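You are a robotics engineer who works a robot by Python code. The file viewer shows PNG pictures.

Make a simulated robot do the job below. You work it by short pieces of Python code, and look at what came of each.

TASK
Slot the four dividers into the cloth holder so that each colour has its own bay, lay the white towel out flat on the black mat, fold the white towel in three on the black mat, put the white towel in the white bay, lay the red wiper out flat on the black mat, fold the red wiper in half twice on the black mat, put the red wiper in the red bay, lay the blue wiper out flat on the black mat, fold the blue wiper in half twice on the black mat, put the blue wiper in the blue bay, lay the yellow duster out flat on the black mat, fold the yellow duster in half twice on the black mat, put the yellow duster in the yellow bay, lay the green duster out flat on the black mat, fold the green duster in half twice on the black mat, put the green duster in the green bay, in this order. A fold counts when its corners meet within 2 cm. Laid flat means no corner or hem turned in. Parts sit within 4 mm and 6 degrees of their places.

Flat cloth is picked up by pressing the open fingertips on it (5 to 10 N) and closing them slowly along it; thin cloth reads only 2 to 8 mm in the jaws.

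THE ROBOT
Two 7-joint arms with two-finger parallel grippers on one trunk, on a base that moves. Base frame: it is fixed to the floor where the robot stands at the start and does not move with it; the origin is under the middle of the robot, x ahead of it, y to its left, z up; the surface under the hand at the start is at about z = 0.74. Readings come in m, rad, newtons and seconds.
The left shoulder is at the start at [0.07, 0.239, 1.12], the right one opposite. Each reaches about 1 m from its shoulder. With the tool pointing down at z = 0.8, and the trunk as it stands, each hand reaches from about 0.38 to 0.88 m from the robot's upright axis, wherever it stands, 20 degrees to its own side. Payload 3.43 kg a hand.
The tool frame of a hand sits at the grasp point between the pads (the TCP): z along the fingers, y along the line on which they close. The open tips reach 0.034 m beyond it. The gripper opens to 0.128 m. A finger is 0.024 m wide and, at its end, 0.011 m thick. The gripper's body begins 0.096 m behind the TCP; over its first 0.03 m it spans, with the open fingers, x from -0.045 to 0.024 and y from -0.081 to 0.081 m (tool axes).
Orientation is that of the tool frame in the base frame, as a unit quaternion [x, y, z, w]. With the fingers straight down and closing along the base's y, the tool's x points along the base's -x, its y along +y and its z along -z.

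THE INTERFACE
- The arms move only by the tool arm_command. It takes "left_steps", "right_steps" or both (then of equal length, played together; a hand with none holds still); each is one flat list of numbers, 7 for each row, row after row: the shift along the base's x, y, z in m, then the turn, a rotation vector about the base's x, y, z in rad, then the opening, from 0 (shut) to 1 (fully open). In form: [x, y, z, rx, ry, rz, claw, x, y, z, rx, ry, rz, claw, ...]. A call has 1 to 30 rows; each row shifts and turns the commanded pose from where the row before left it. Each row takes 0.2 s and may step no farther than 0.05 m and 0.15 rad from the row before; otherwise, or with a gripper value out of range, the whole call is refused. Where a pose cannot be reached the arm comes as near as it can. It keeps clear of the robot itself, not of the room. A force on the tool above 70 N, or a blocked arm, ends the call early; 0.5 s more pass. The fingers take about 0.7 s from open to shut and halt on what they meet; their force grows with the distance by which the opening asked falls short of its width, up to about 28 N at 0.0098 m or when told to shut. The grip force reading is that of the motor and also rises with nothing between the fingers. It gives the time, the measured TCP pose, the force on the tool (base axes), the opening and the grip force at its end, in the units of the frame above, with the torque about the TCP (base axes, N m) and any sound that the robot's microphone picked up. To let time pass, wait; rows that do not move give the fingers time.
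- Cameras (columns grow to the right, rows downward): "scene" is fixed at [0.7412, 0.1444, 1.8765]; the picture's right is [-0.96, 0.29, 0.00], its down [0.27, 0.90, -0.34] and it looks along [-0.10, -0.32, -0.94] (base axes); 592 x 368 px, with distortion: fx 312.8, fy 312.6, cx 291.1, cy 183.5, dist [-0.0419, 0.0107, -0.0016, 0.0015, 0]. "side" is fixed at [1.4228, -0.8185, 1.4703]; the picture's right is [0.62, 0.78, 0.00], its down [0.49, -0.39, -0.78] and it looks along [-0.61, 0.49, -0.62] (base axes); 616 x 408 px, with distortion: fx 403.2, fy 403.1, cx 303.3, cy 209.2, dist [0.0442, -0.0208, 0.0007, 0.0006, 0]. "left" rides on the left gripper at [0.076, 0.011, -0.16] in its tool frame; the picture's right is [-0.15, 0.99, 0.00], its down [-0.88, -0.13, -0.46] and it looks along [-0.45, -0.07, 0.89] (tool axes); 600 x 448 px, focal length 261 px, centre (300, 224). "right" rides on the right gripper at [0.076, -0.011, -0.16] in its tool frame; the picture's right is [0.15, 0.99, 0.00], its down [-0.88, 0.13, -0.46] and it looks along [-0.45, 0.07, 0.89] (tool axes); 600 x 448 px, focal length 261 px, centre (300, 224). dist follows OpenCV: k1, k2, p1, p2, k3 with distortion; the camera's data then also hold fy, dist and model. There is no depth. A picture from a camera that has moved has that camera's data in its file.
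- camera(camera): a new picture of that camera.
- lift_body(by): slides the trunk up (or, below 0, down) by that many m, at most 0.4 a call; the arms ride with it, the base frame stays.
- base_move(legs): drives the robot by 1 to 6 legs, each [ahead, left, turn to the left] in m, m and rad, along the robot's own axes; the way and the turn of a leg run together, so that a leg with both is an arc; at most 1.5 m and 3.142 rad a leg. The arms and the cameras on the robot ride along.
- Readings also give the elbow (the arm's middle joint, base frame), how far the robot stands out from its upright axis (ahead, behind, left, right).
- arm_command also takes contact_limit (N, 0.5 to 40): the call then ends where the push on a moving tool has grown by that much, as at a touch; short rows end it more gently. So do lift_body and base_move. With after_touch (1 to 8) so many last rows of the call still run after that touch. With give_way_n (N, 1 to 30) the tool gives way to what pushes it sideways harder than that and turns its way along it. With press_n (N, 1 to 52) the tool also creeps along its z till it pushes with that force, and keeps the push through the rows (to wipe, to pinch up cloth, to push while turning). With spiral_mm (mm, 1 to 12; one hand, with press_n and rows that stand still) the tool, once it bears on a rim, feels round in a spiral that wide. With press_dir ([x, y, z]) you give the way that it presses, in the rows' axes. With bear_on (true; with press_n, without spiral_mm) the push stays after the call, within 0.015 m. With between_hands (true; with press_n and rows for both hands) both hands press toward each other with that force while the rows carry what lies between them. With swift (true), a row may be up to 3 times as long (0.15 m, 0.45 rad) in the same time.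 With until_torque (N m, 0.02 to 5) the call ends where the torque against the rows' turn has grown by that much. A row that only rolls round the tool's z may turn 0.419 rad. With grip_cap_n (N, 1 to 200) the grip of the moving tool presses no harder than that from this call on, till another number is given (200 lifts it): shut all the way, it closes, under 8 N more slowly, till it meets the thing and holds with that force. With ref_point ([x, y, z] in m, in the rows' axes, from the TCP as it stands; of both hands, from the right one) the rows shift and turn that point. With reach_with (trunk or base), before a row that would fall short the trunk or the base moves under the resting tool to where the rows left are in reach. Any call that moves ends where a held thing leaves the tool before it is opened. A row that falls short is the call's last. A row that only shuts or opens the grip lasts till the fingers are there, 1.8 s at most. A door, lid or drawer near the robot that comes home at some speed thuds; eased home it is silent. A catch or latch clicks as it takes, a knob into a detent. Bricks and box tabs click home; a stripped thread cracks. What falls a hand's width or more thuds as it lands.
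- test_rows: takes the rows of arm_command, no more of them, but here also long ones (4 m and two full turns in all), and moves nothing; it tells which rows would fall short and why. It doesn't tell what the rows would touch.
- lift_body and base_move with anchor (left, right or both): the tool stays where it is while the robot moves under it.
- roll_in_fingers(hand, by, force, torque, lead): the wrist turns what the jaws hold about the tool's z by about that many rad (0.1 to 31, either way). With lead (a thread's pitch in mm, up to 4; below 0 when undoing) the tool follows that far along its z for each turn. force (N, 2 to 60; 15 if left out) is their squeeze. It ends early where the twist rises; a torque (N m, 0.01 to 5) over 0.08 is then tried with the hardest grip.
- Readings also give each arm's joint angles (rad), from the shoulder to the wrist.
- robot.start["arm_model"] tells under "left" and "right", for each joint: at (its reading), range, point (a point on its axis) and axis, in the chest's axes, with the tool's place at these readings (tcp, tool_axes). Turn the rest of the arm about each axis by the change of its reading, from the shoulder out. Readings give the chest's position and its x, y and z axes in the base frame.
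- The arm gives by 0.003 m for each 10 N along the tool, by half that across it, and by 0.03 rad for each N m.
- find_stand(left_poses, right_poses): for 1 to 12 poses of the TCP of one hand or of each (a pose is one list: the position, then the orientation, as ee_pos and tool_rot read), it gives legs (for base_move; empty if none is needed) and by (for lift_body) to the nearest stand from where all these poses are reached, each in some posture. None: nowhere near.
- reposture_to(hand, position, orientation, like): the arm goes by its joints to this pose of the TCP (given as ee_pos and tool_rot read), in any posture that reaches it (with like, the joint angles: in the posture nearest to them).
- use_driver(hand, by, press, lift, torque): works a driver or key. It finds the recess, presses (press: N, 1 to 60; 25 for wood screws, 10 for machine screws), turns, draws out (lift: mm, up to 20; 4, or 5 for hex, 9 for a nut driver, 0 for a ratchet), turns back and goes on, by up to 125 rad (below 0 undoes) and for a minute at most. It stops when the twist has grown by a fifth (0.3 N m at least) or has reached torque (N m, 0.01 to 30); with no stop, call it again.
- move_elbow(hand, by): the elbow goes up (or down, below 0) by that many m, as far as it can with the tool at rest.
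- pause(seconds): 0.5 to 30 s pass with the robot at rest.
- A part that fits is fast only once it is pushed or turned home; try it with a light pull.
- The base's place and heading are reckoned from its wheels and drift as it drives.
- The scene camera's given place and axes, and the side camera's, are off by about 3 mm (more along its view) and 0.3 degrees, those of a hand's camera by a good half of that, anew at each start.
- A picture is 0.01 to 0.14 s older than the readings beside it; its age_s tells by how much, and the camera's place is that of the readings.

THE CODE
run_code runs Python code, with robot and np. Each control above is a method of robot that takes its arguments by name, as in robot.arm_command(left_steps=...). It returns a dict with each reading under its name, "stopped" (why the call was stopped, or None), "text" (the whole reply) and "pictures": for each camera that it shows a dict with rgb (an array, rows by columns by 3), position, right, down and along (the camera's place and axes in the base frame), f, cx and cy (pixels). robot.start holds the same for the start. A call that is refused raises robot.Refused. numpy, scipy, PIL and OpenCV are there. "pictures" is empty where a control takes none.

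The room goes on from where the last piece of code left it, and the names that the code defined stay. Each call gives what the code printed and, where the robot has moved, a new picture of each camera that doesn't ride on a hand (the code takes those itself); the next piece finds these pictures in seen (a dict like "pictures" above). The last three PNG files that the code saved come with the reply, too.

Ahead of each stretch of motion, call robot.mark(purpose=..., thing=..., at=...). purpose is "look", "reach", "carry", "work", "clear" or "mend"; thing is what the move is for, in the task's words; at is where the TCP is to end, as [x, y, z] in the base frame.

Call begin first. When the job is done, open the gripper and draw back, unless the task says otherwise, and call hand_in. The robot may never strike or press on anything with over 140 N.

Request:
begin()

```text
The code runs in /workdir/runs/start0.
clock: 0.0
left_ee_pos: [0.6172, 0.1982, 1.0262]
left_tool_rot: [-0.002, 1.0, 0.0, -0.001]
left_contact_force: [-0.2, -0.1, -0.3]
left_torque: [-0.02, -0.01, -0.03]
left_opening: 0.128
left_gripper_force: 0.0
left_joint angles: [1.616, 0.62, -1.239, 1.684, 1.648, -1.92, 1.084]
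left_elbow: [0.4392, 0.4647, 1.1469]
right_ee_pos: [0.4795, -0.3196, 1.0883]
right_tool_rot: [-0.001, 1.0, 0.001, -0.001]
right_contact_force: [0.0, -0.4, -0.4]
right_torque: [-0.01, 0.01, -0.02]
right_opening: 0.128
right_gripper_force: 0.1
right_joint angles: [1.723, 0.99, -1.147, 2.046, -1.22, 2.011, -1.988]
right_elbow: [0.3237, -0.5795, 1.1729]
trunk travel left (down, up): [-0.6, 0.34]
robot x, y, heading: [0.0009, -0.0003, -0.0]
stands out: [0.671, 0.299, 0.544, 0.663]
chest position: [0.0045, -0.0007, 1.1196]
chest axes: [[1.0, 0.0, -0.0041], [0.0, 1.0, 0.0005], [0.0041, -0.0005, 1.0]]
at 0 s; pictures: scene, side
```

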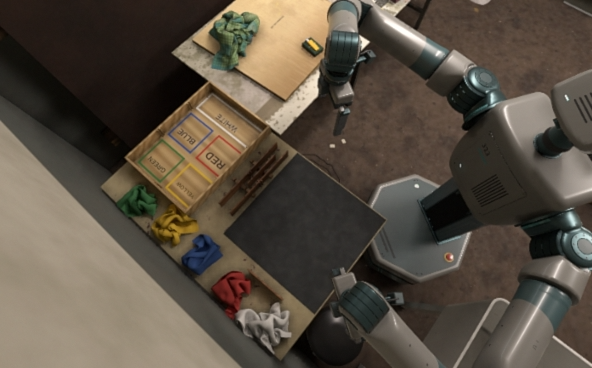

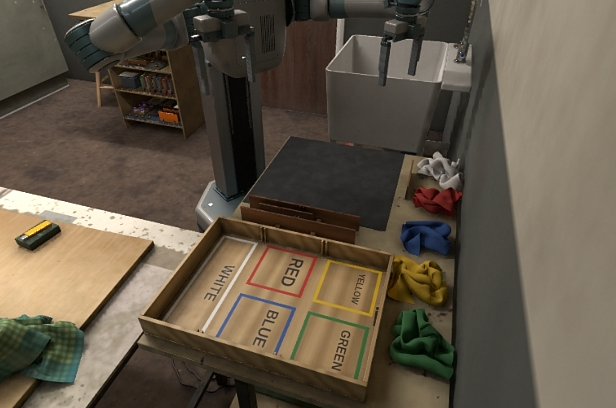

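```python
import numpy as np, cv2, os, json
from PIL import Image
print(robot.start.keys())
for k,v in robot.start.items():
    if k not in ('pictures','text'): print(k, v)
P=robot.start['pictures']
for n,p in P.items():
    print(n,{k:(v if k!='rgb' else v.shape) for k,v in p.items()})
def save(img,name,s=1,box=None):
    a=np.asarray(img)
    if box is not None:
        x0,y0,x1,y1=box; a=a[y0:y1,x0:x1]
    if s!=1: a=cv2.resize(a,None,fx=s,fy=s,interpolation=cv2.INTER_CUBIC)
    Image.fromarray(a).save(name)
L=robot.camera(camera='left'); R=robot.camera(camera='right')
print(L['text']); print(R['text'])
print({k:(v if k!='rgb' else v.shape) for k,v in L['pictures']['left'].items()})
save(L['pictures']['left']['rgb'],'l.png',2); save(R['pictures']['right']['rgb'],'r.png',2)
save(P['scene']['rgb'],'s.png',4,(90,60,400,368))
print(os.getcwd())
```

```text
dict_keys(['stopped', 'text', 'clock', 'left_ee_pos', 'left_tool_rot', 'left_contact_force', 'left_torque', 'left_opening', 'left_gripper_force', 'left_joint angles', 'left_elbow', 'right_ee_pos', 'right_tool_rot', 'right_contact_force', 'right_torque', 'right_opening', 'right_gripper_force', 'right_joint angles', 'right_elbow', 'trunk travel left (down, up)', 'robot x, y, heading', 'stands out', 'chest position', 'chest axes', 'pictures', 'arm_model'])
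stopped None
clock 0.0
left_ee_pos [0.6172, 0.1982, 1.0262]
left_tool_rot [-0.002, 1.0, 0.0, -0.001]
left_contact_force [-0.2, -0.1, -0.3]
left_torque [-0.02, -0.01, -0.03]
left_opening 0.128
left_gripper_force 0.0
left_joint angles [1.616, 0.62, -1.239, 1.684, 1.648, -1.92, 1.084]
left_elbow [0.4392, 0.4647, 1.1469]
right_ee_pos [0.4795, -0.3196, 1.0883]
right_tool_rot [-0.001, 1.0, 0.001, -0.001]
right_contact_force [0.0, -0.4, -0.4]
right_torque [-0.01, 0.01, -0.02]
right_opening 0.128
right_gripper_force 0.1
right_joint angles [1.723, 0.99, -1.147, 2.046, -1.22, 2.011, -1.988]
right_elbow [0.3237, -0.5795, 1.1729]
trunk travel left (down, up) [-0.6, 0.34]
robot x, y, heading [0.0009, -0.0003, -0.0]
stands out [0.671, 0.299, 0.544, 0.663]
chest position [0.0045, -0.0007, 1.1196]
chest axes [[1.0, 0.0, -0.0041], [0.0, 1.0, 0.0005], [0.0041, -0.0005, 1.0]]
arm_model {'left': {'at': [1.61548, 0.61977, -1.23918, 1.68372, 1.64811, -1.92004, 1.0842], 'range': [[-1.15192, 2.96706], [-0.40143, 2.56563], [-2.56563, 2.56563], [0.03491, 2.51327], [-2.86234, 2.86234], [-2.00713, 2.00713], [-3.00197, 3.00197]], 'point': [[0.0654, 0.1639, 0.0005], [0.0654, 0.2401, 0.0005], [0.1699, 0.3147, 0.0056], [0.4311, 0.4638, 0.0289], [0.5066, 0.3904, 0.0687], [0.6068, 0.2004, 0.1478], [0.6072, 0.2004, 0.0928]], 'axis': [[0.0, -1.0, 0.0005], [-0.0488, 0.0005, 0.9988], [-0.813, -0.5809, -0.0394], [0.235, -0.2655, -0.935], [-0.4377, 0.83, -0.3456], [-0.8834, -0.4685, -0.0063], [-0.0073, 0.0002, 1.0]], 'slides': [False, False, False, False, False, False, False], 'tcp': [0.6085, 0.2003, -0.0882], 'tool_axes': [[-1.0, -0.001, -0.0073], [-0.001, 1.0, -0.0003], [0.0073, -0.0002, -1.0]]}, 'right': {'at': [1.72281, 0.98925, -1.14668, 2.04605, -1.22086, 2.00992, -1.98828], 'range': [[-1.15192, 2.96706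], [-0.40143, 2.56563], [-2.56563, 2.56563], [0.03491, 2.51327], [-2.86234, 2.86234], [-2.00713, 2.00713], [-3.00197, 3.00197]], 'point': [[0.0654, -0.1627, 0.0007], [0.0654, -0.2388, 0.0008], [0.1352, -0.3462, 0.0118], [0.3203, -0.5805, 0.0546], [0.3855, -0.5081, 0.111], [0.4688, -0.3186, 0.2088], [0.4692, -0.3187, 0.1538]], 'axis': [[0.0, -1.0, 0.0005], [0.1554, -0.0005, -0.9879], [0.5426, -0.8356, 0.0858], [-0.4814, -0.2256, 0.847], [0.3639, 0.8277, 0.4273], [-0.9141, 0.4054, -0.0067], [0.0071, -0.0006, -1.0]], 'slides': [False, False, False, False, False, False, False], 'tcp': [0.4705, -0.3188, -0.0272], 'tool_axes': [[-1.0, -0.0001, -0.0071], [-0.0001, 1.0, -0.0006], [0.0071, -0.0006, -1.0]]}}
scene {'position': array([0.7412, 0.1444, 1.8765]), 'right': array([-0.9584,  0.2854,  0.    ]), 'down': array([ 0.2685,  0.9018, -0.3387]), 'along': array([-0.0967, -0.3246, -0.9409]), 'f': 312.8, 'cx': 291.1, 'cy': 183.5, 'fy': 312.6, 'dist': array([-0.0419,  0.0107, -0.0016,  0.0015,  0.    ]), 'model': 'radial', 'age_s': 0.078, 'rgb': (368, 592, 3)}
right {'position': array([ 0.403 , -0.3306,  1.248 ]), 'right': array([-1.458e-01,  9.893e-01,  7.000e-04]), 'down': array([0.8816, 0.1296, 0.4538]), 'along': array([ 0.4488,  0.0668, -0.8911]), 'f': 260.8, 'cx': 300.0, 'cy': 224.0, 'age_s': 0.023, 'rgb': (448, 600, 3)}
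left {'position': array([0.5408, 0.2101, 1.1853]), 'right': array([1.460e-01, 9.893e-01, 7.000e-04]), 'down': array([ 0.8812, -0.1304,  0.4544]), 'along': array([ 0.4496, -0.0657, -0.8908]), 'f': 260.8, 'cx': 300.0, 'cy': 224.0, 'age_s': 0.043, 'rgb': (448, 600, 3)}
side {'position': array([ 1.4228, -0.8185,  1.4703]), 'right': array([0.6201, 0.7845, 0.    ]), 'down': array([ 0.4876, -0.3854, -0.7834]), 'along': array([-0.6146,  0.4858, -0.6215]), 'f': 403.2, 'cx': 303.3, 'cy': 209.2, 'fy': 403.1, 'dist': array([ 0.0442, -0.0208,  0.0007,  0.0006,  0.    ]), 'model': 'radial', 'age_s': 0.103, 'rgb': (408, 616, 3)}
taken
taken
{'position': array([0.5408, 0.2101, 1.1853]), 'right': array([1.460e-01, 9.893e-01, 7.000e-04]), 'down': array([ 0.8812, -0.1304,  0.4544]), 'along': array([ 0.4496, -0.0657, -0.8908]), 'f': 260.8, 'cx': 300.0, 'cy': 224.0, 'age_s': 0.043, 'rgb': (448, 600, 3)}
/workdir/runs/start0
at 0 s; pictures: l.png, r.png, s.png
```

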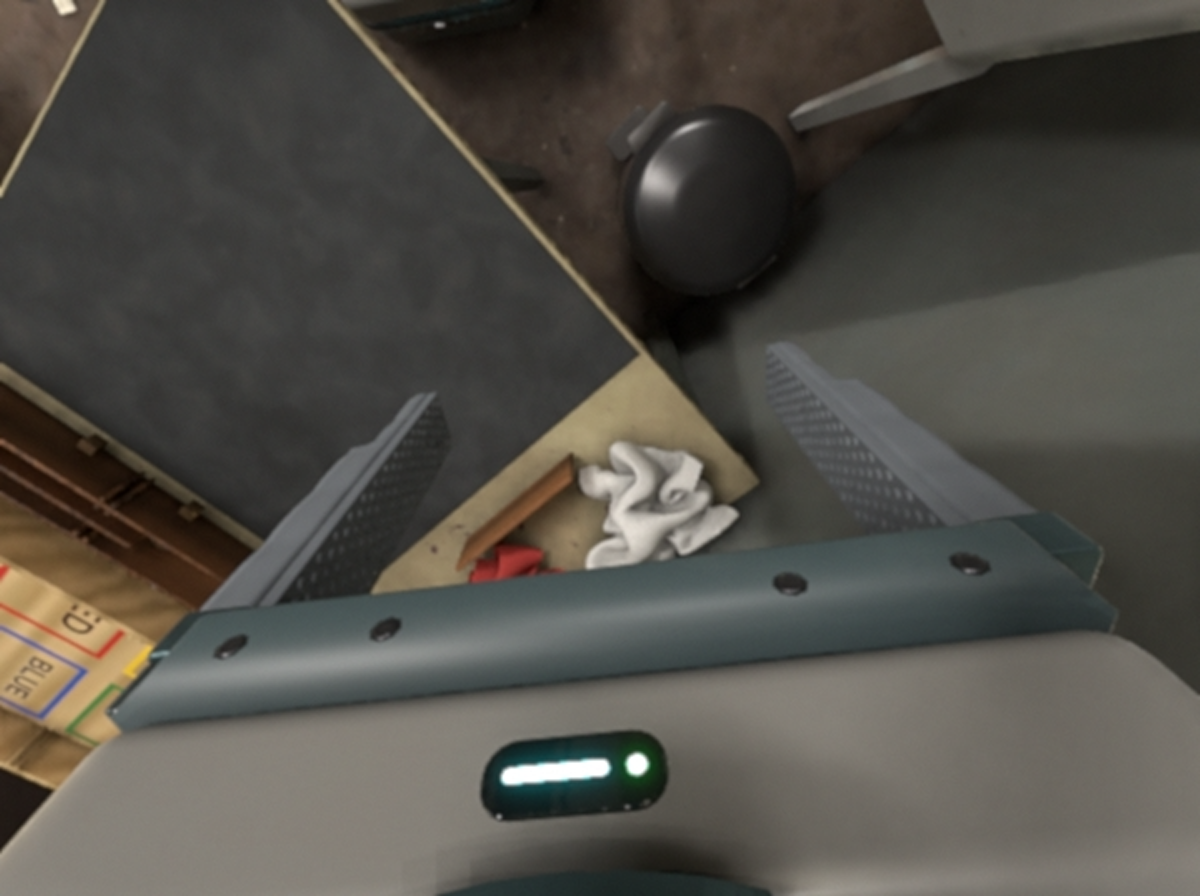

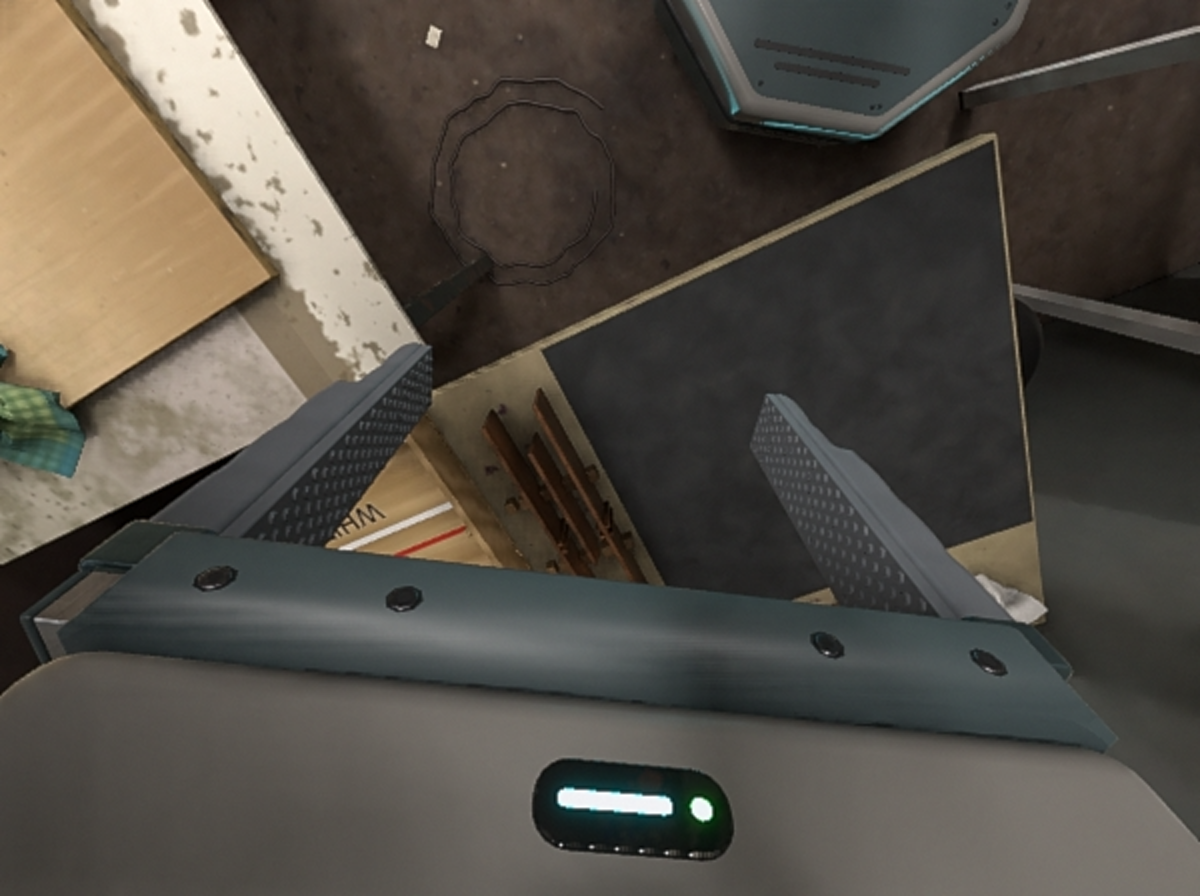

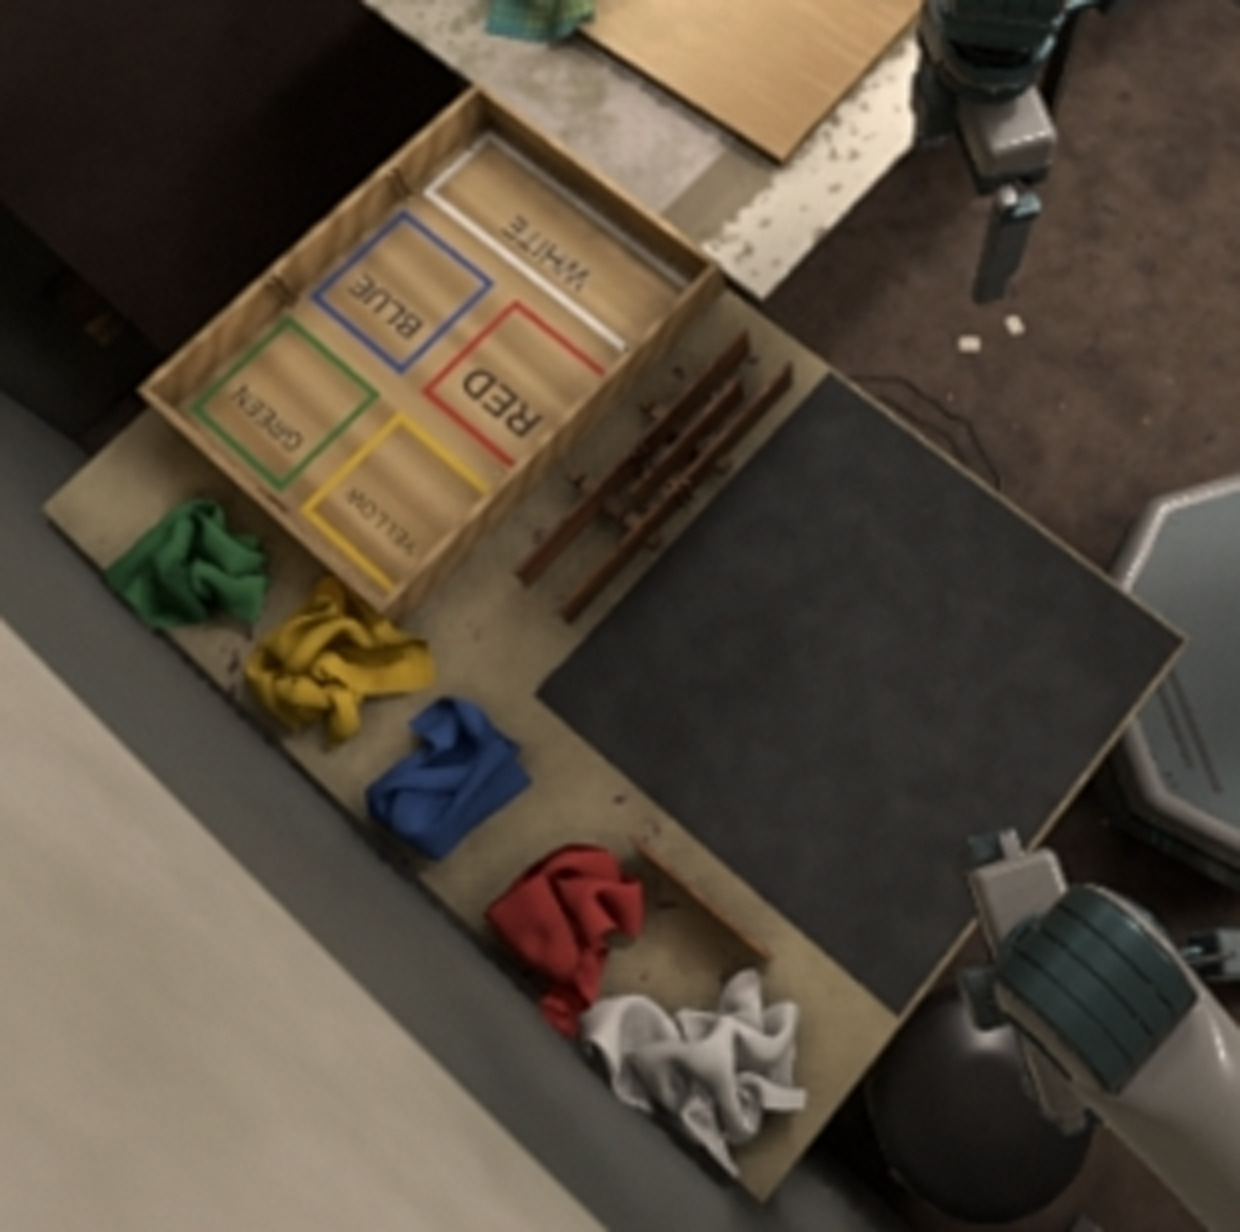

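```python
from scipy.spatial.transform import Rotation as Rot
np.set_printoptions(precision=4,suppress=True,linewidth=160)
def Kd(c):
    K=np.array([[c['f'],0,c['cx']],[0,c.get('fy',c['f']),c['cy']],[0,0,1.]])
    d=np.array(c['dist'],float) if c.get('dist') is not None else np.zeros(5)
    return K,d
def Rc(c):
    M=np.array([c['right'],c['down'],c['along']],float)
    u,s,vt=np.linalg.svd(M); return u@vt
def ray(c,uv):
    K,d=Kd(c); uv=np.array(uv,float).reshape(-1,1,2)
    n=cv2.undistortPoints(uv,K,d).reshape(-1,2)
    v=np.c_[n,np.ones(len(n))]@Rc(c)
    return v/np.linalg.norm(v,axis=1,keepdims=True)
def onz(c,uv,z):
    v=ray(c,uv); o=np.array(c['position'])
    p=o+v*((z-o[2])/v[:,2])[:,None]
    return p[0] if np.ndim(uv)==1 else p
def proj(c,p):
    K,d=Kd(c); p=np.array(p,float); sh=p.shape
    q=(p.reshape(-1,3)-np.array(c['position']))@Rc(c).T
    x=q[:,0]/q[:,2]; y=q[:,1]/q[:,2]; r2=x*x+y*y
    k=1+d[0]*r2+d[1]*r2**2+d[4]*r2**3
    xd=x*k+2*d[2]*x*y+d[3]*(r2+2*x*x); yd=y*k+d[2]*(r2+2*y*y)+2*d[3]*x*y
    uv=np.c_[K[0,0]*xd+K[0,2],K[1,1]*yd+K[1,2]]
    uv[q[:,2]<=0.01]=-1e4
    return uv.reshape(sh[:-1]+(2,))
def tri(*obs):
    A=np.zeros((3,3)); b=np.zeros(3)
    for c,uv in obs:
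        v=ray(c,uv)[0]; M=np.eye(3)-np.outer(v,v); A+=M; b+=M@np.array(c['position'])
    p=np.linalg.solve(A,b)
    return p,[float(np.round(np.linalg.norm(proj(c,p)-np.array(uv)),2)) for c,uv in obs]
S0=P['scene']; D0=P['side']; L0=L['pictures']['left']; R0=R['pictures']['right']
# mat corners
for nm,s,d in [('mat far-right',(90+538/4,60+692/4),(386,230)),('mat near-left',(90+1184/4,60+640/4),(291,137)),('mat far-left',(90+896/4,60+1014/4),(404,154)),('mat near-right',(90+829/4,60+374/4),(243,201))]:
    s=(s[0]-.4,s[1]-.4)
    print(nm,tri((S0,s),(D0,d)),onz(S0,s,0.74))
save(D0['rgb'],'d.png',4,(130,120,480,408))
```

```text
mat far-right (array([ 0.9149, -0.1323,  0.7449]), [0.28, 0.37]) [ 0.9148 -0.1341  0.74  ]
mat near-left (array([ 0.3273, -0.011 ,  0.7382]), [0.16, 0.16]) [ 0.3284 -0.0103  0.74  ]
mat far-left (array([0.6822, 0.2189, 0.7441]), [1.1, 1.07]) [0.6849 0.2213 0.74  ]
mat near-right (array([ 0.5643, -0.3656,  0.7431]), [0.59, 0.8]) [ 0.5655 -0.3651  0.74  ]
at 0 s; pictures: d.png
```

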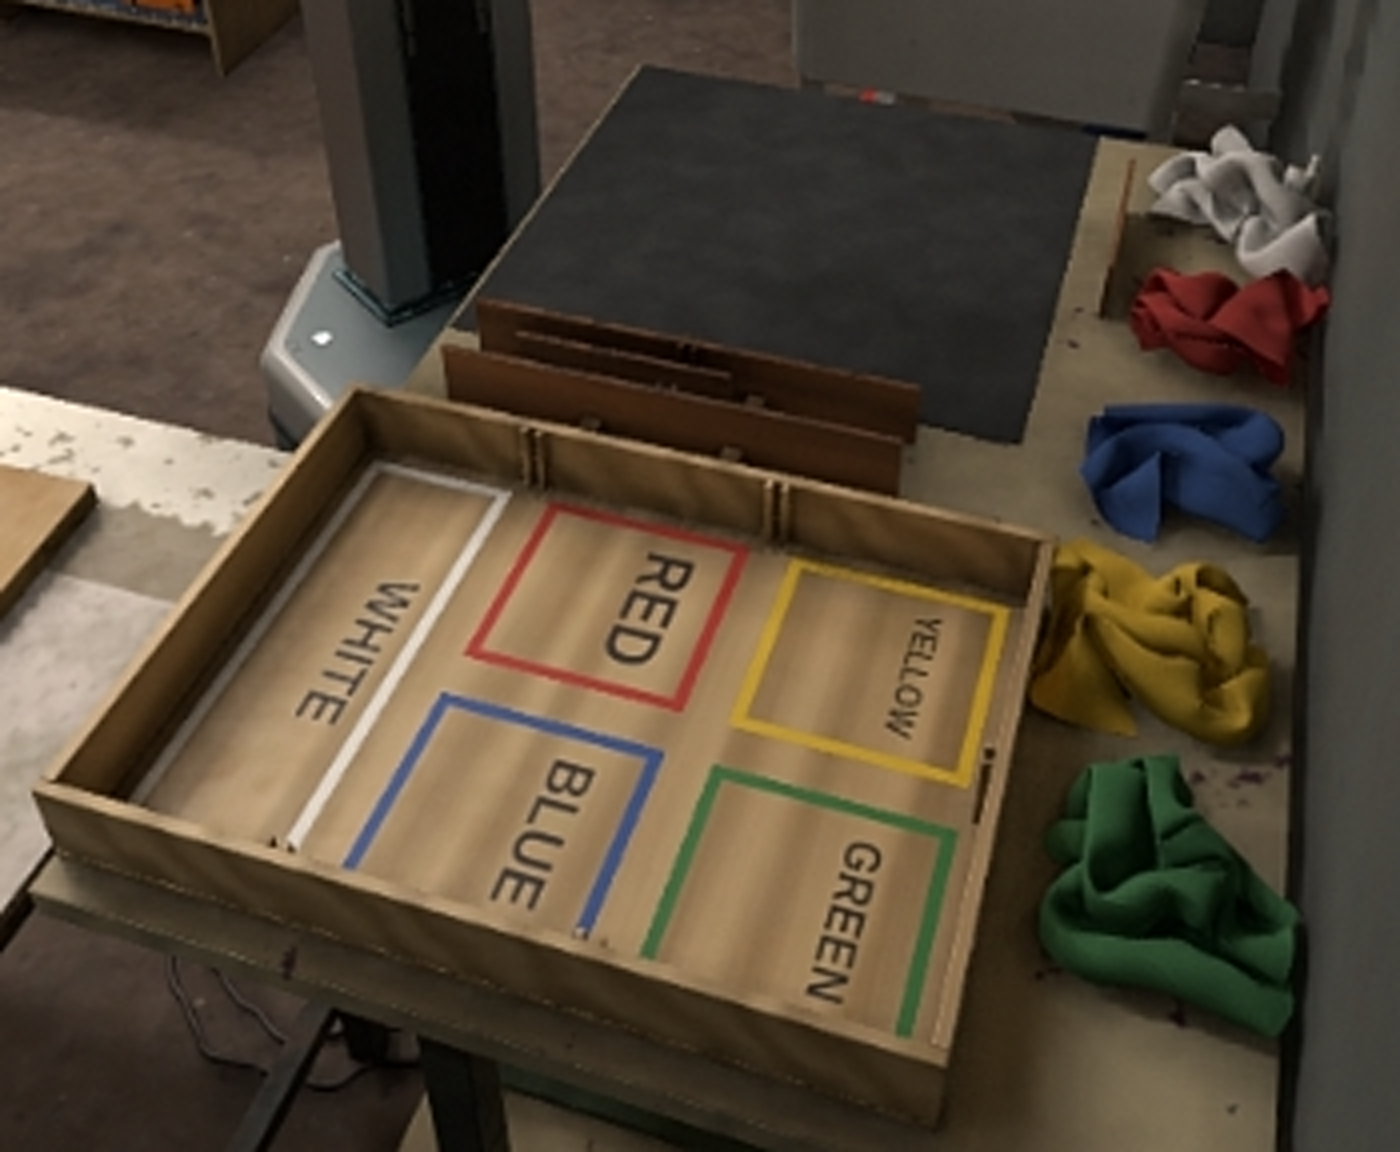

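```python
TH=np.radians(33.4); O=np.array([0.328,-0.011,0.])
def setT():
    global RT
    RT=np.array([[np.cos(TH),-np.sin(TH),0],[np.sin(TH),np.cos(TH),0],[0,0,1]])
setT()
def W(p): return np.array(p,float)@RT.T+O
def T(p): return (np.array(p,float)-O)@RT
def ortho(c,z,u0,u1,v0,v1,res=0.001,grid=0.05,lab=True):
    # picture: up = +u, left = +v
    us=np.arange(u1,u0,-res); vs=np.arange(v1,v0,-res)
    U,V=np.meshgrid(us,vs,indexing='ij')
    uv=proj(c,W(np.stack([U,V,np.full_like(U,z)],-1))).astype(np.float32)
    im=cv2.remap(c['rgb'],uv[...,0],uv[...,1],cv2.INTER_CUBIC)
    if grid:
        ov=im.copy()
        for u in np.arange(np.ceil(u0/grid-1e-6)*grid,u1,grid):
            r=int(round((u1-u)/res)); cv2.line(ov,(0,r),(im.shape[1],r),(0,255,255),1)
        for v in np.arange(np.ceil(v0/grid-1e-6)*grid,v1,grid):
            r=int(round((v1-v)/res)); cv2.line(ov,(r,0),(r,im.shape[0]),(0,255,255),1)
        im=cv2.addWeighted(im,.8,ov,.2,0)
        for u in np.arange(np.ceil(u0/grid-1e-6)*grid,u1,grid):
            r=int(round((u1-u)/res)); cv2.putText(im,'%.2f'%u,(2,r-2),0,.4,(0,255,255),1)
        for v in np.arange(np.ceil(v0/grid-1e-6)*grid,v1,grid):
            r=int(round((v1-v)/res)); cv2.putText(im,'%.2f'%v,(r+2,12),0,.4,(0,255,255),1)
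    return im
def gam(im,g=0.6): return (255*(im/255.)**g).astype(np.uint8)
save(gam(ortho(S0,0.742,-0.1,0.75,-1.1,0.1,0.0008),.8),'o1.png')
save(gam(ortho(D0,0.742,-0.1,0.75,-1.1,0.1,0.0008),.8),'o2.png')
print(T([0,0,0]))
```

```text
[-0.2678  0.1897  0.    ]
at 0 s; pictures: o1.png, o2.png
```

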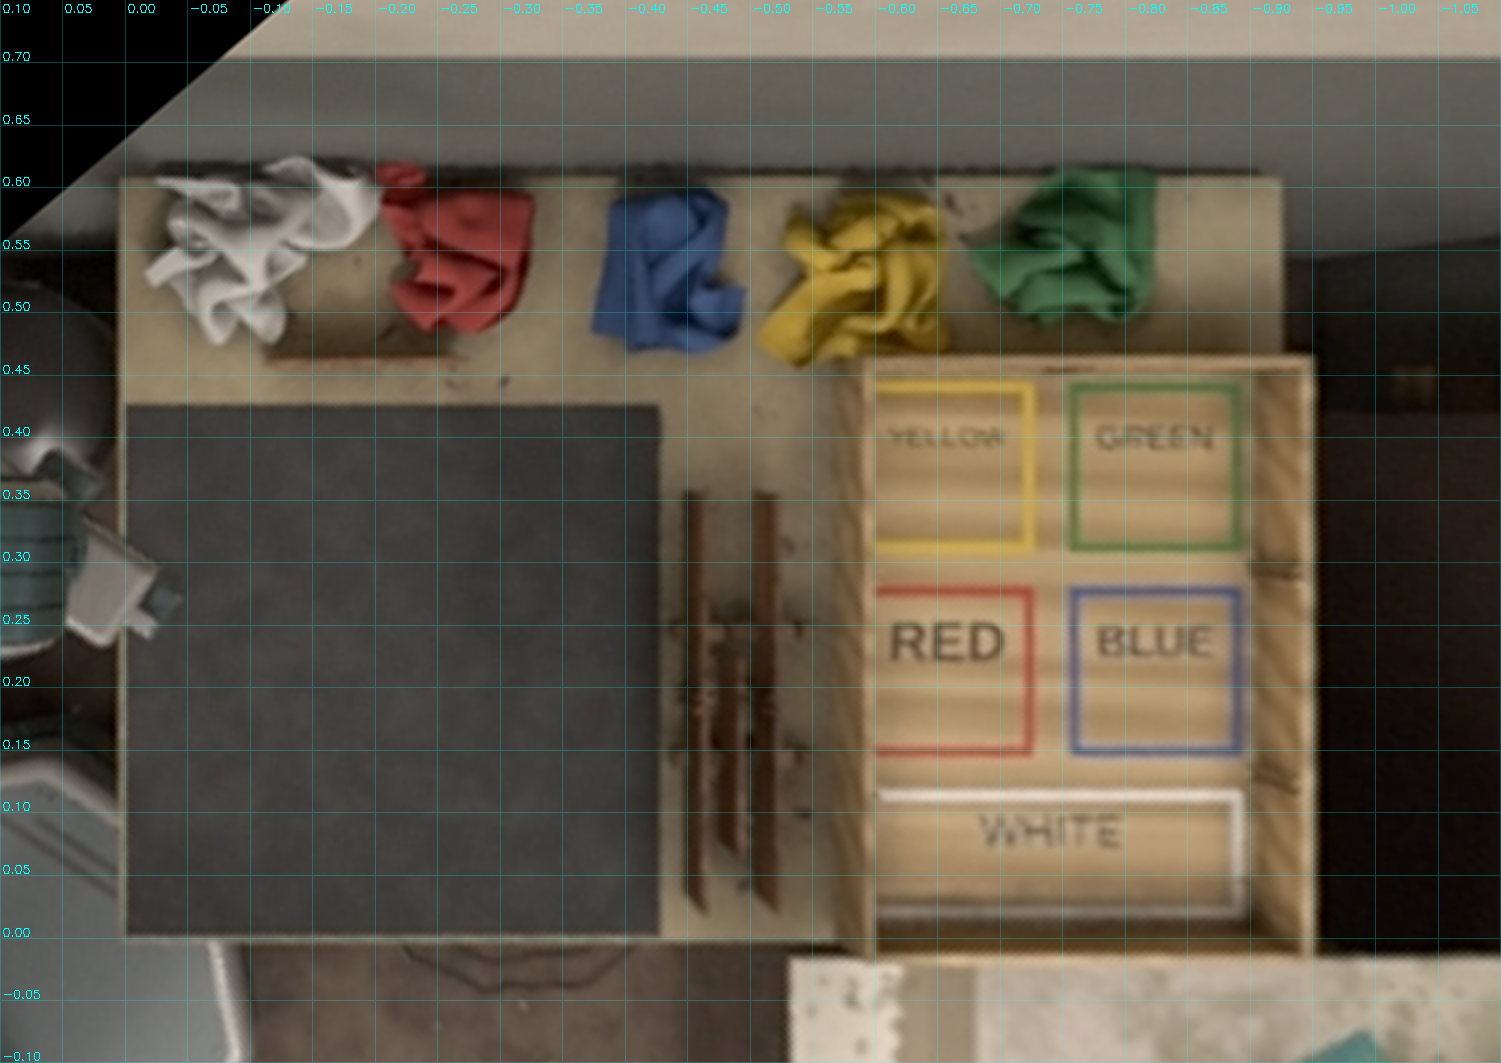

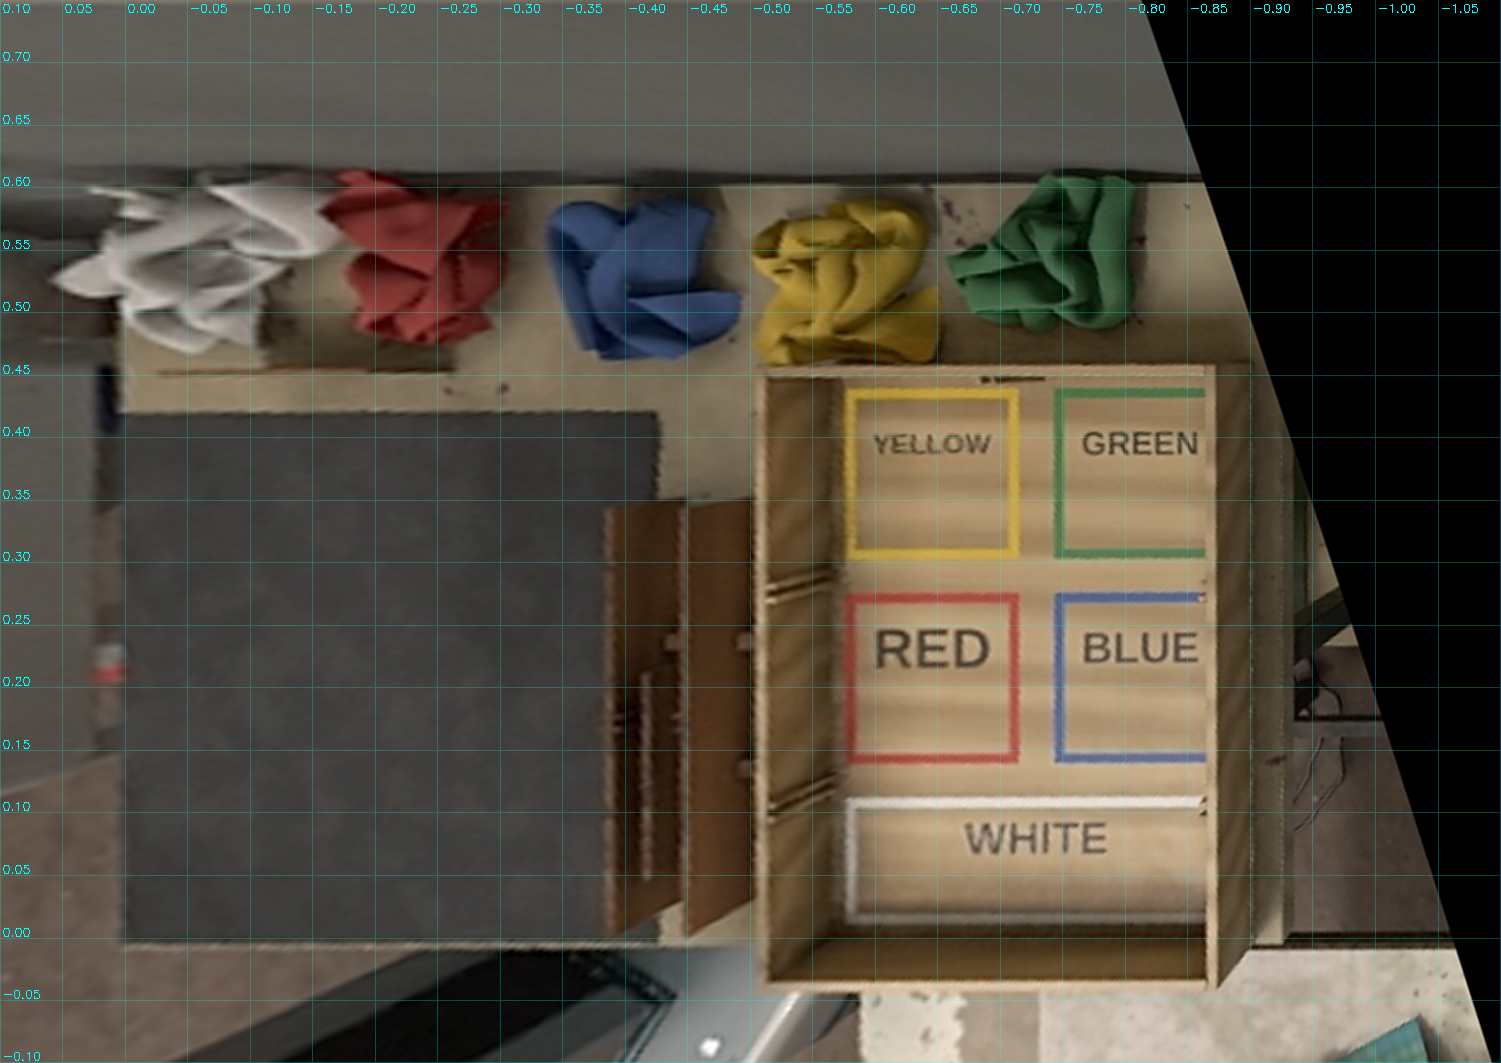

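```python
import time
def sp(x,y): return (90+x/4-.375,60+y/4-.375)
def dp(x,y): return (130+x/4-.375,120+y/4-.375)
for nm,s,d in [('holder top near-left',sp(716,265),dp(358,390)),('holder top near-right',sp(478,86),dp(33,791)),('holder top far-right',sp(137,391),dp(950,1066)),('holder top far-left',sp(384,607),dp(1056,540)),
 ('blue far-left',sp(402,374),dp(662,750)),('red near-right',sp(516,302),dp(466,655)),
 ('div1 top near',sp(790,360),dp(479,300)),('div1 top far',sp(560,610),dp(919,386)),('div3 top near',sp(747,330),dp(443,348)),('div3 top far',sp(516,574),dp(903,438)),
 ('div4 top left',sp(768,958),dp(1133,159)),('div4 top right',sp(637,839),dp(1113,265)),('board corner',sp(781,160),dp(92,486))]:
    p,e=tri((S0,s),(D0,d)); print(nm,T(p),e)
save(gam(ortho(S0,0.0,-1.3,0.7,-1.5,1.2,0.002,0.1),.6),'o1.png')
save(gam(ortho(R0,0.0,-1.3,0.7,-1.5,1.2,0.002,0.1),.6),'o2.png')
save(gam(D0['rgb'],.6),'d.png',2.5)
```

```text
holder top near-left [ 0.0044 -0.5709  0.7961] [0.11, 0.17]
holder top near-right [ 0.0026 -0.9047  0.798 ] [0.63, 1.36]
holder top far-right [ 0.4626 -0.9037  0.8013] [0.42, 0.93]
holder top far-left [ 0.4576 -0.568   0.7976] [0.21, 0.32]
blue far-left [ 0.2786 -0.7496  0.7509] [0.52, 0.95]
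red near-right [ 0.1472 -0.7199  0.7492] [0.49, 0.86]
div1 top near [ 0.0353 -0.4494  0.7917] [0.03, 0.04]
div1 top far [ 0.3541 -0.4472  0.7926] [0.68, 0.92]
div3 top near [ 0.0344 -0.504   0.788 ] [0.47, 0.67]
div3 top far [ 0.3554 -0.5011  0.7921] [0.71, 1.01]
div4 top left [ 0.4565 -0.1139  0.7932] [1.06, 1.09]
div4 top right [ 0.4574 -0.2604  0.7885] [0.46, 0.54]
board corner [-0.1709 -0.6377  0.7183] [0.32, 0.53]
at 0 s; pictures: o1.png, o2.png, d.png
```

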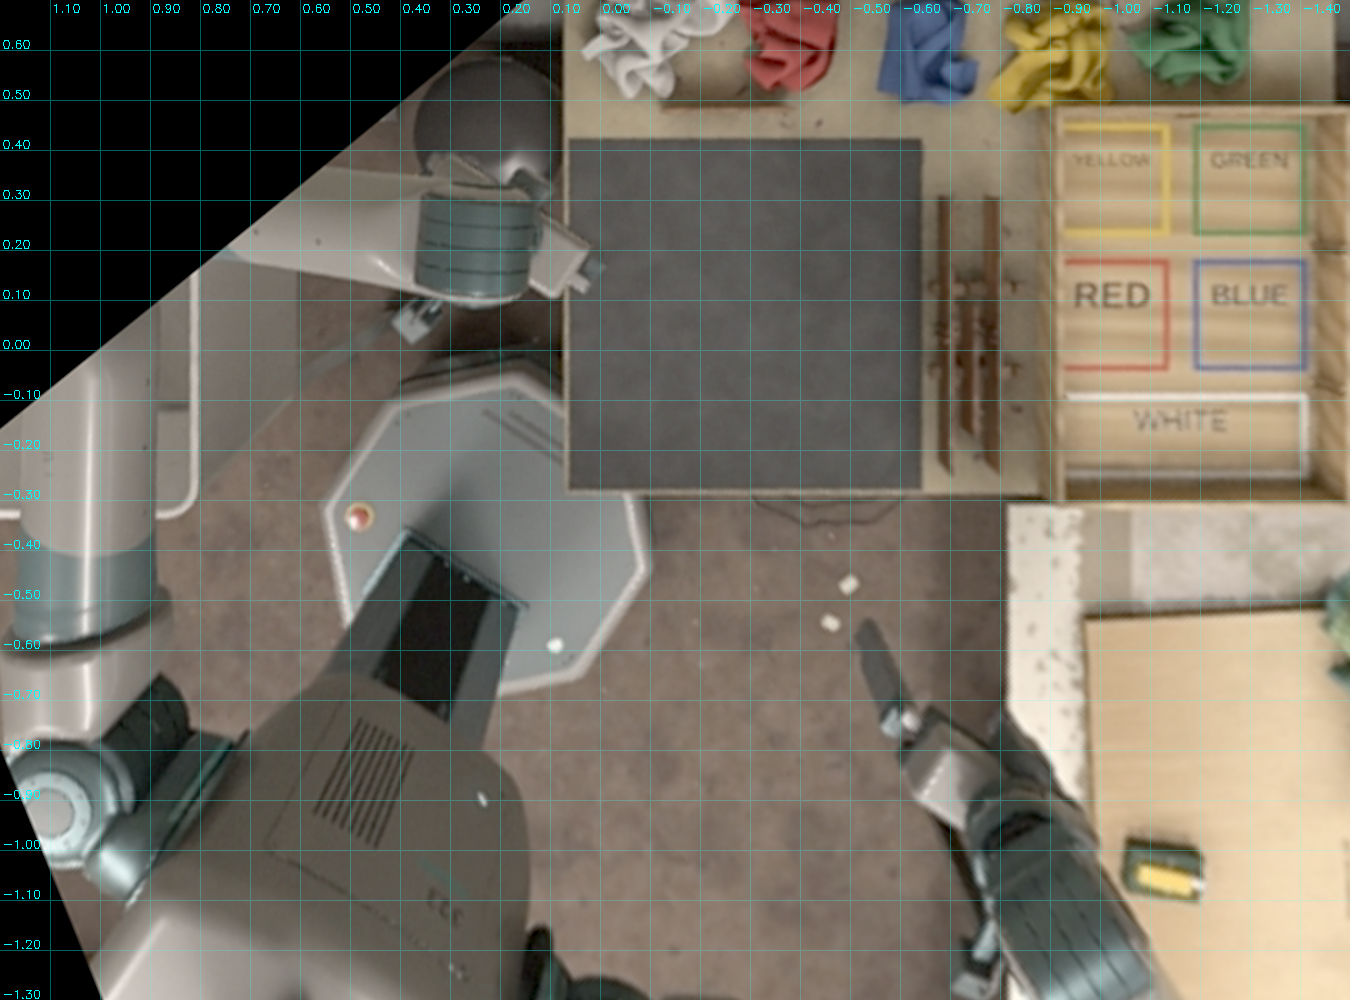

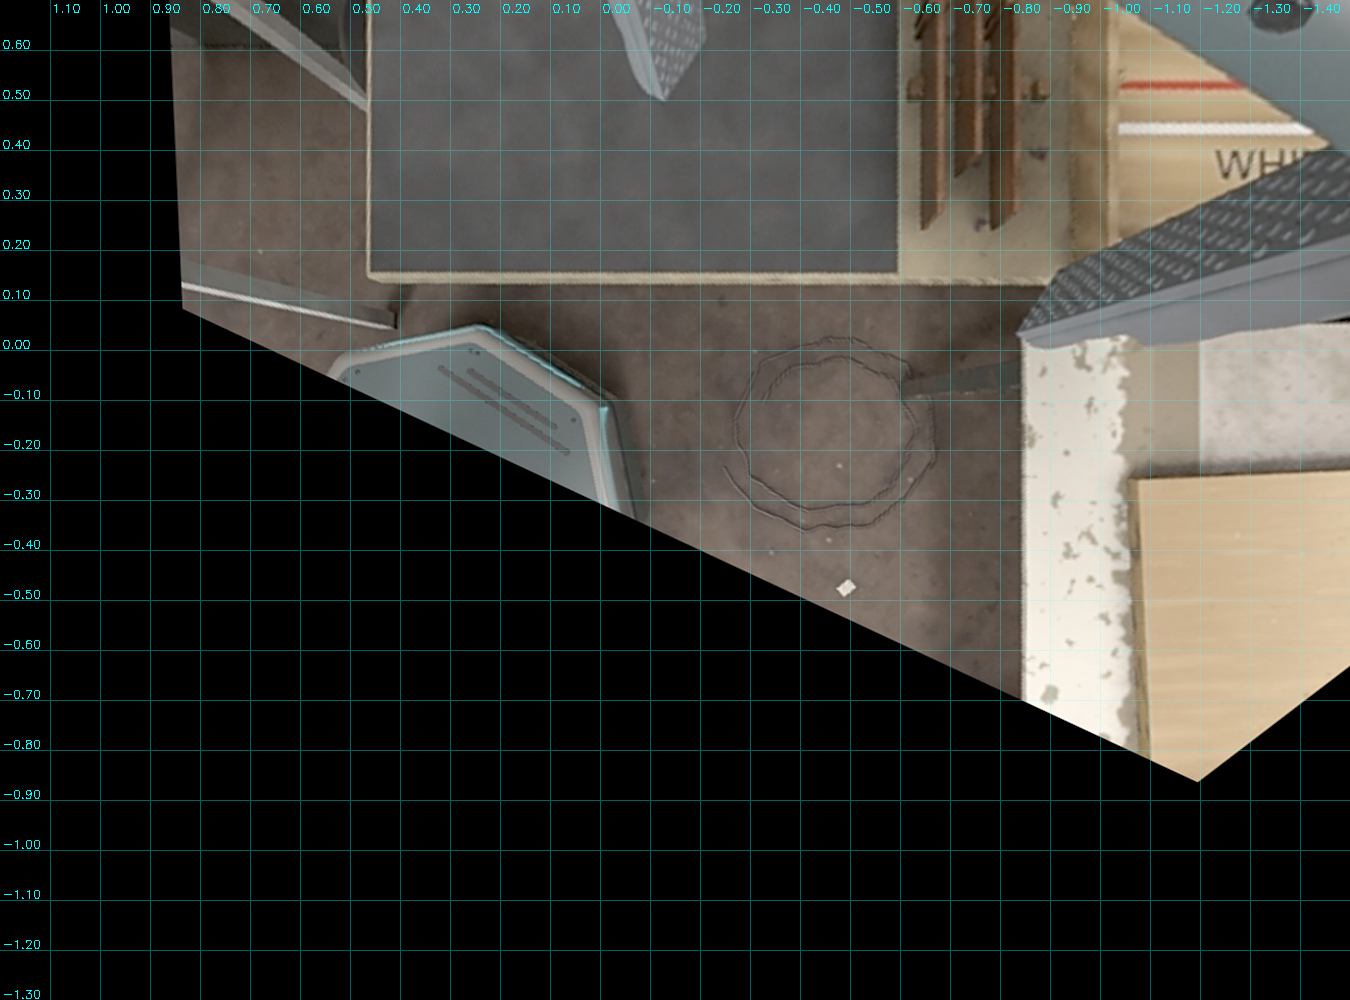

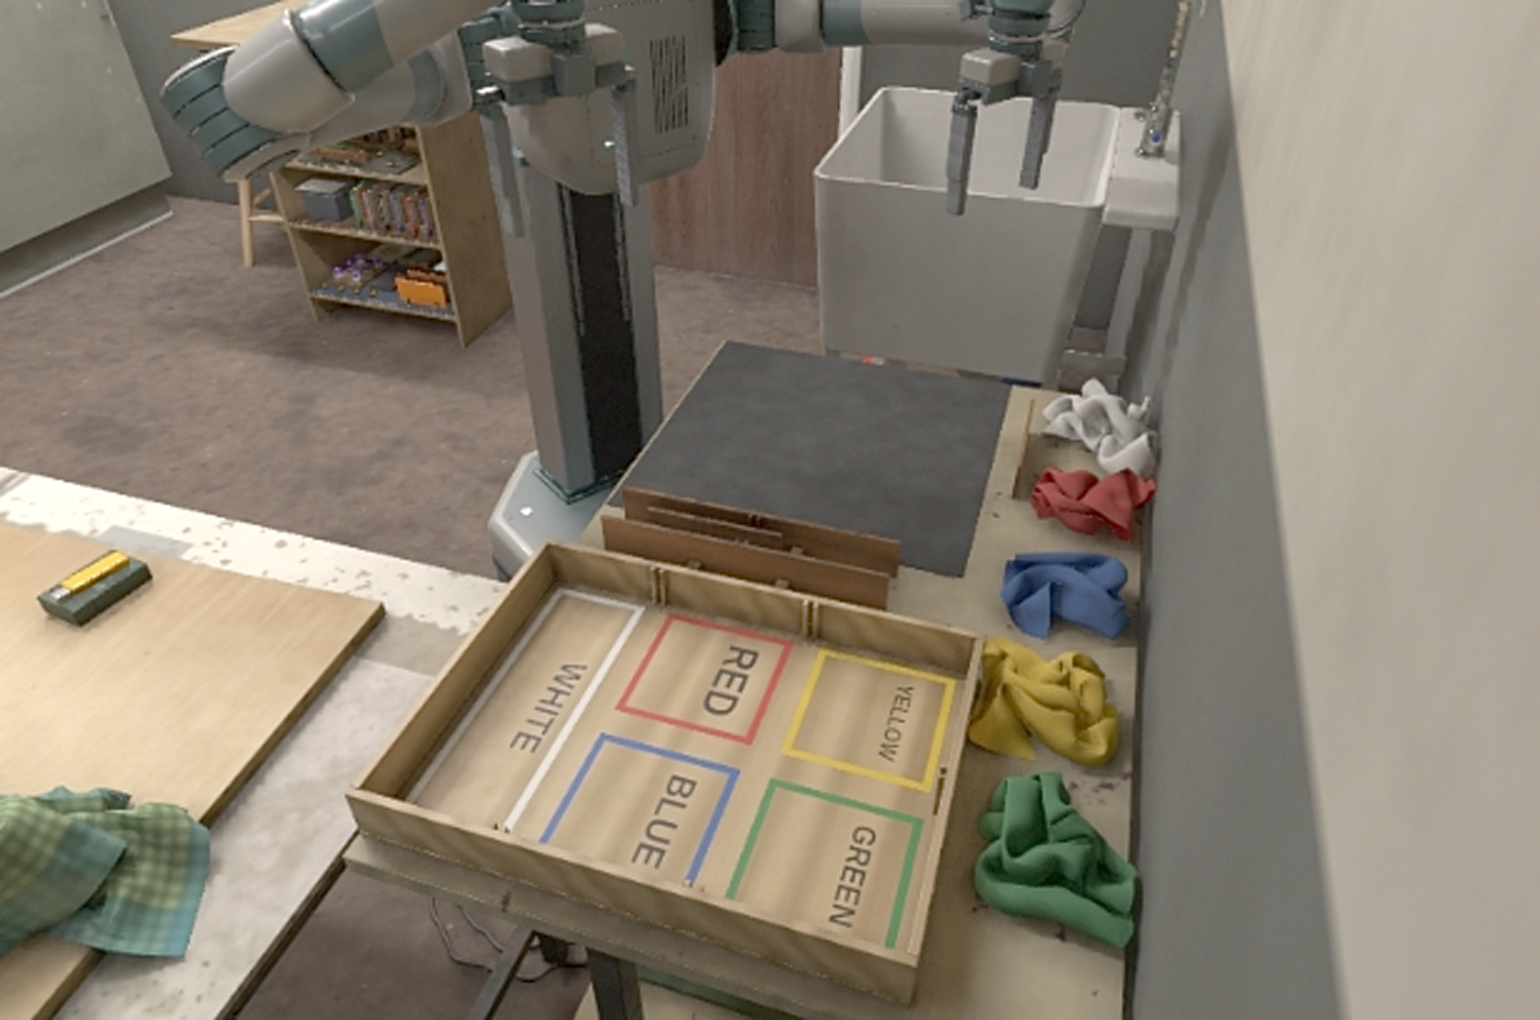

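```python
print('foot tip',T(onz(L0,(270,90),0.02)),T(onz(L0,(243,87),0.02)), 'nb foot',T(onz(R0,(245,131),0.02)))
AM=robot.start['arm_model']
def fk(h,q,full=False):
    m=AM[h]; Rr=np.eye(3); t=np.zeros(3); pts=[]; axs=[]
    for i in range(7):
        p=np.array(m['point'][i]); a=np.array(m['axis'][i]); a=a/np.linalg.norm(a)
        pts.append(Rr@p+t); axs.append(Rr@a)
        Ri=Rot.from_rotvec(a*(q[i]-m['at'][i])).as_matrix()
        t=t+Rr@(p-Ri@p); Rr=Rr@Ri
    pos=Rr@np.array(m['tcp'])+t; Rt=Rr@np.array(m['tool_axes']).T
    return (pos,Rt,np.array(pts),np.array(axs)) if full else (pos,Rt)
def ik(h,pos,Rt,q0,it=80):
    q=np.array(q0,float); rg=np.array(AM[h]['range']); mid=rg.mean(1)
    for k in range(it):
        p,Rr,pts,axs=fk(h,q,True)
        e=np.r_[pos-p,0.3*Rot.from_matrix(Rt@Rr.T).as_rotvec()]
        if np.linalg.norm(e)<2e-4: break
        J=np.r_[np.cross(axs,p-pts).T,0.3*axs.T]
        for rep in range(3):
            dq=J.T@np.linalg.solve(J@J.T+1e-4*np.eye(6),e)
            bad=((q+dq*0.01>rg[:,1]-0.02)&(dq>0))|((q+dq*0.01<rg[:,0]+0.02)&(dq<0))
            if not bad.any(): break
            J[:,bad]=0
        s=np.abs(dq).max(); dq*=min(1,0.25/max(s,1e-9))
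        q=np.clip(q+dq,rg[:,0]+0.02,rg[:,1]-0.02)
    return q,np.linalg.norm(e)
RD=np.diag([-1.,1,-1])
def ori(yaw=0,fwd=0,side=0,roll=0):
    # table axes. yaw about the vertical; fwd: fingers lean to +u; side: fingers lean to +v ; roll about the tool's own z (sign as yaw)
    return Rot.from_euler('z',yaw,degrees=True).as_matrix()@Rot.from_euler('y',-fwd,degrees=True).as_matrix()@Rot.from_euler('x',side,degrees=True).as_matrix()@Rot.from_euler('z',roll,degrees=True).as_matrix()@RD
st=np.array([-0.30,-0.23,1.12])
for h,p,o in [('right',(0.55,-0.76,0.78),ori(-20,25)),('left',(0.55,-0.1,0.78),ori(0,20)),('right',(0.375,-0.815,0.79),ori(0)),('right',(0.375,-0.735,0.81),ori(0)),('right',(0.29,-0.735,0.81),ori(90)),('right',(0.29,-0.735,0.81),ori(-90)),('right',(0.127,-0.735,0.81),ori(-90)),('right',(0.127,-0.735,0.81),ori(90)),('right',(0.457,-0.19,0.81),ori(90)),('right',(0.457,-0.19,0.81),ori(-90)),('right',(0.06,-0.35,0.775),ori(0)),('left',(0.06,-0.07,0.775),ori(0))]:
    q,e=ik(h,np.array(p)-st,o,AM[h]['at']); print(h,p,round(e,4),q, fk(h,q,True)[2][3]+st)
save(gam(R0['rgb'],.6),'r.png',8,(220,180,350,300))
save(gam(L0['rgb'],.6),'l.png',8,(0,170,150,320))
save(gam(S0['rgb'],.6),'s.png',12,(210,135,300,225))
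```

```text
foot tip [ 0.2179 -0.0185  0.02  ] [ 0.1392 -0.0907  0.02  ] nb foot [-0.0732 -0.5972  0.02  ]
right (0.55, -0.76, 0.78) 0.0002 [ 1.2928  0.6175 -1.2519  0.6347 -1.9898  1.0753 -2.7525] [ 0.1217 -0.6917  1.0314]
left (0.55, -0.1, 0.78) 0.0001 [ 1.3279  0.2224 -1.38    0.8713  1.0896 -1.2458  0.6731] [0.1797 0.0733 1.026 ]
right (0.375, -0.815, 0.79) 0.0235 [ 1.4015  0.9893 -1.5505  1.0865 -1.6329  1.4081 -2.982 ] [ 0.0245 -0.809   1.0784]
right (0.375, -0.735, 0.81) 0.0 [ 1.2971  0.9214 -1.2985  1.2051 -1.7412  1.5643 -2.8796] [ 0.0415 -0.7911  1.0537]
right (0.29, -0.735, 0.81) 0.1952 [ 1.9373  0.9383 -2.5456  2.0859 -2.2405  0.9932 -2.982 ] [ 0.025  -0.8035  1.1929]
right (0.29, -0.735, 0.81) 0.0 [ 1.2832  1.1306 -1.3666  1.5614 -1.6895  1.5163 -1.1492] [-0.0298 -0.8429  1.0682]
right (0.127, -0.735, 0.81) 0.0 [ 1.239   1.482  -1.4385  2.0649 -1.6887  1.4135 -0.9807] [-0.1668 -0.8927  1.1025]
right (0.127, -0.735, 0.81) 0.1692 [ 1.9659  1.088  -2.5456  2.4462 -2.1941  1.2861 -2.982 ] [-0.0259 -0.8398  1.1798]
right (0.457, -0.19, 0.81) 0.2802 [ 2.0731  0.0582 -2.5456  1.3678 -1.4634  0.641  -2.982 ] [ 0.1534 -0.4754  1.3052]
right (0.457, -0.19, 0.81) 0.0002 [ 1.4273 -0.1115 -1.4602  0.6179 -1.7534  1.5299 -0.8455] [ 0.184  -0.389   1.0656]
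right (0.06, -0.35, 0.775) 0.0001 [ 1.2011  0.5983 -1.5604  2.4384 -1.9168  1.6716 -1.3209] [ 0.1133 -0.6833  0.9881]
left (0.06, -0.07, 0.775) 0.0001 [ 1.1437  0.7151 -1.4918  2.4738  1.2147 -1.6934  1.7239] [0.0809 0.2663 0.9812]
at 0 s; pictures: r.png, l.png, s.png
```

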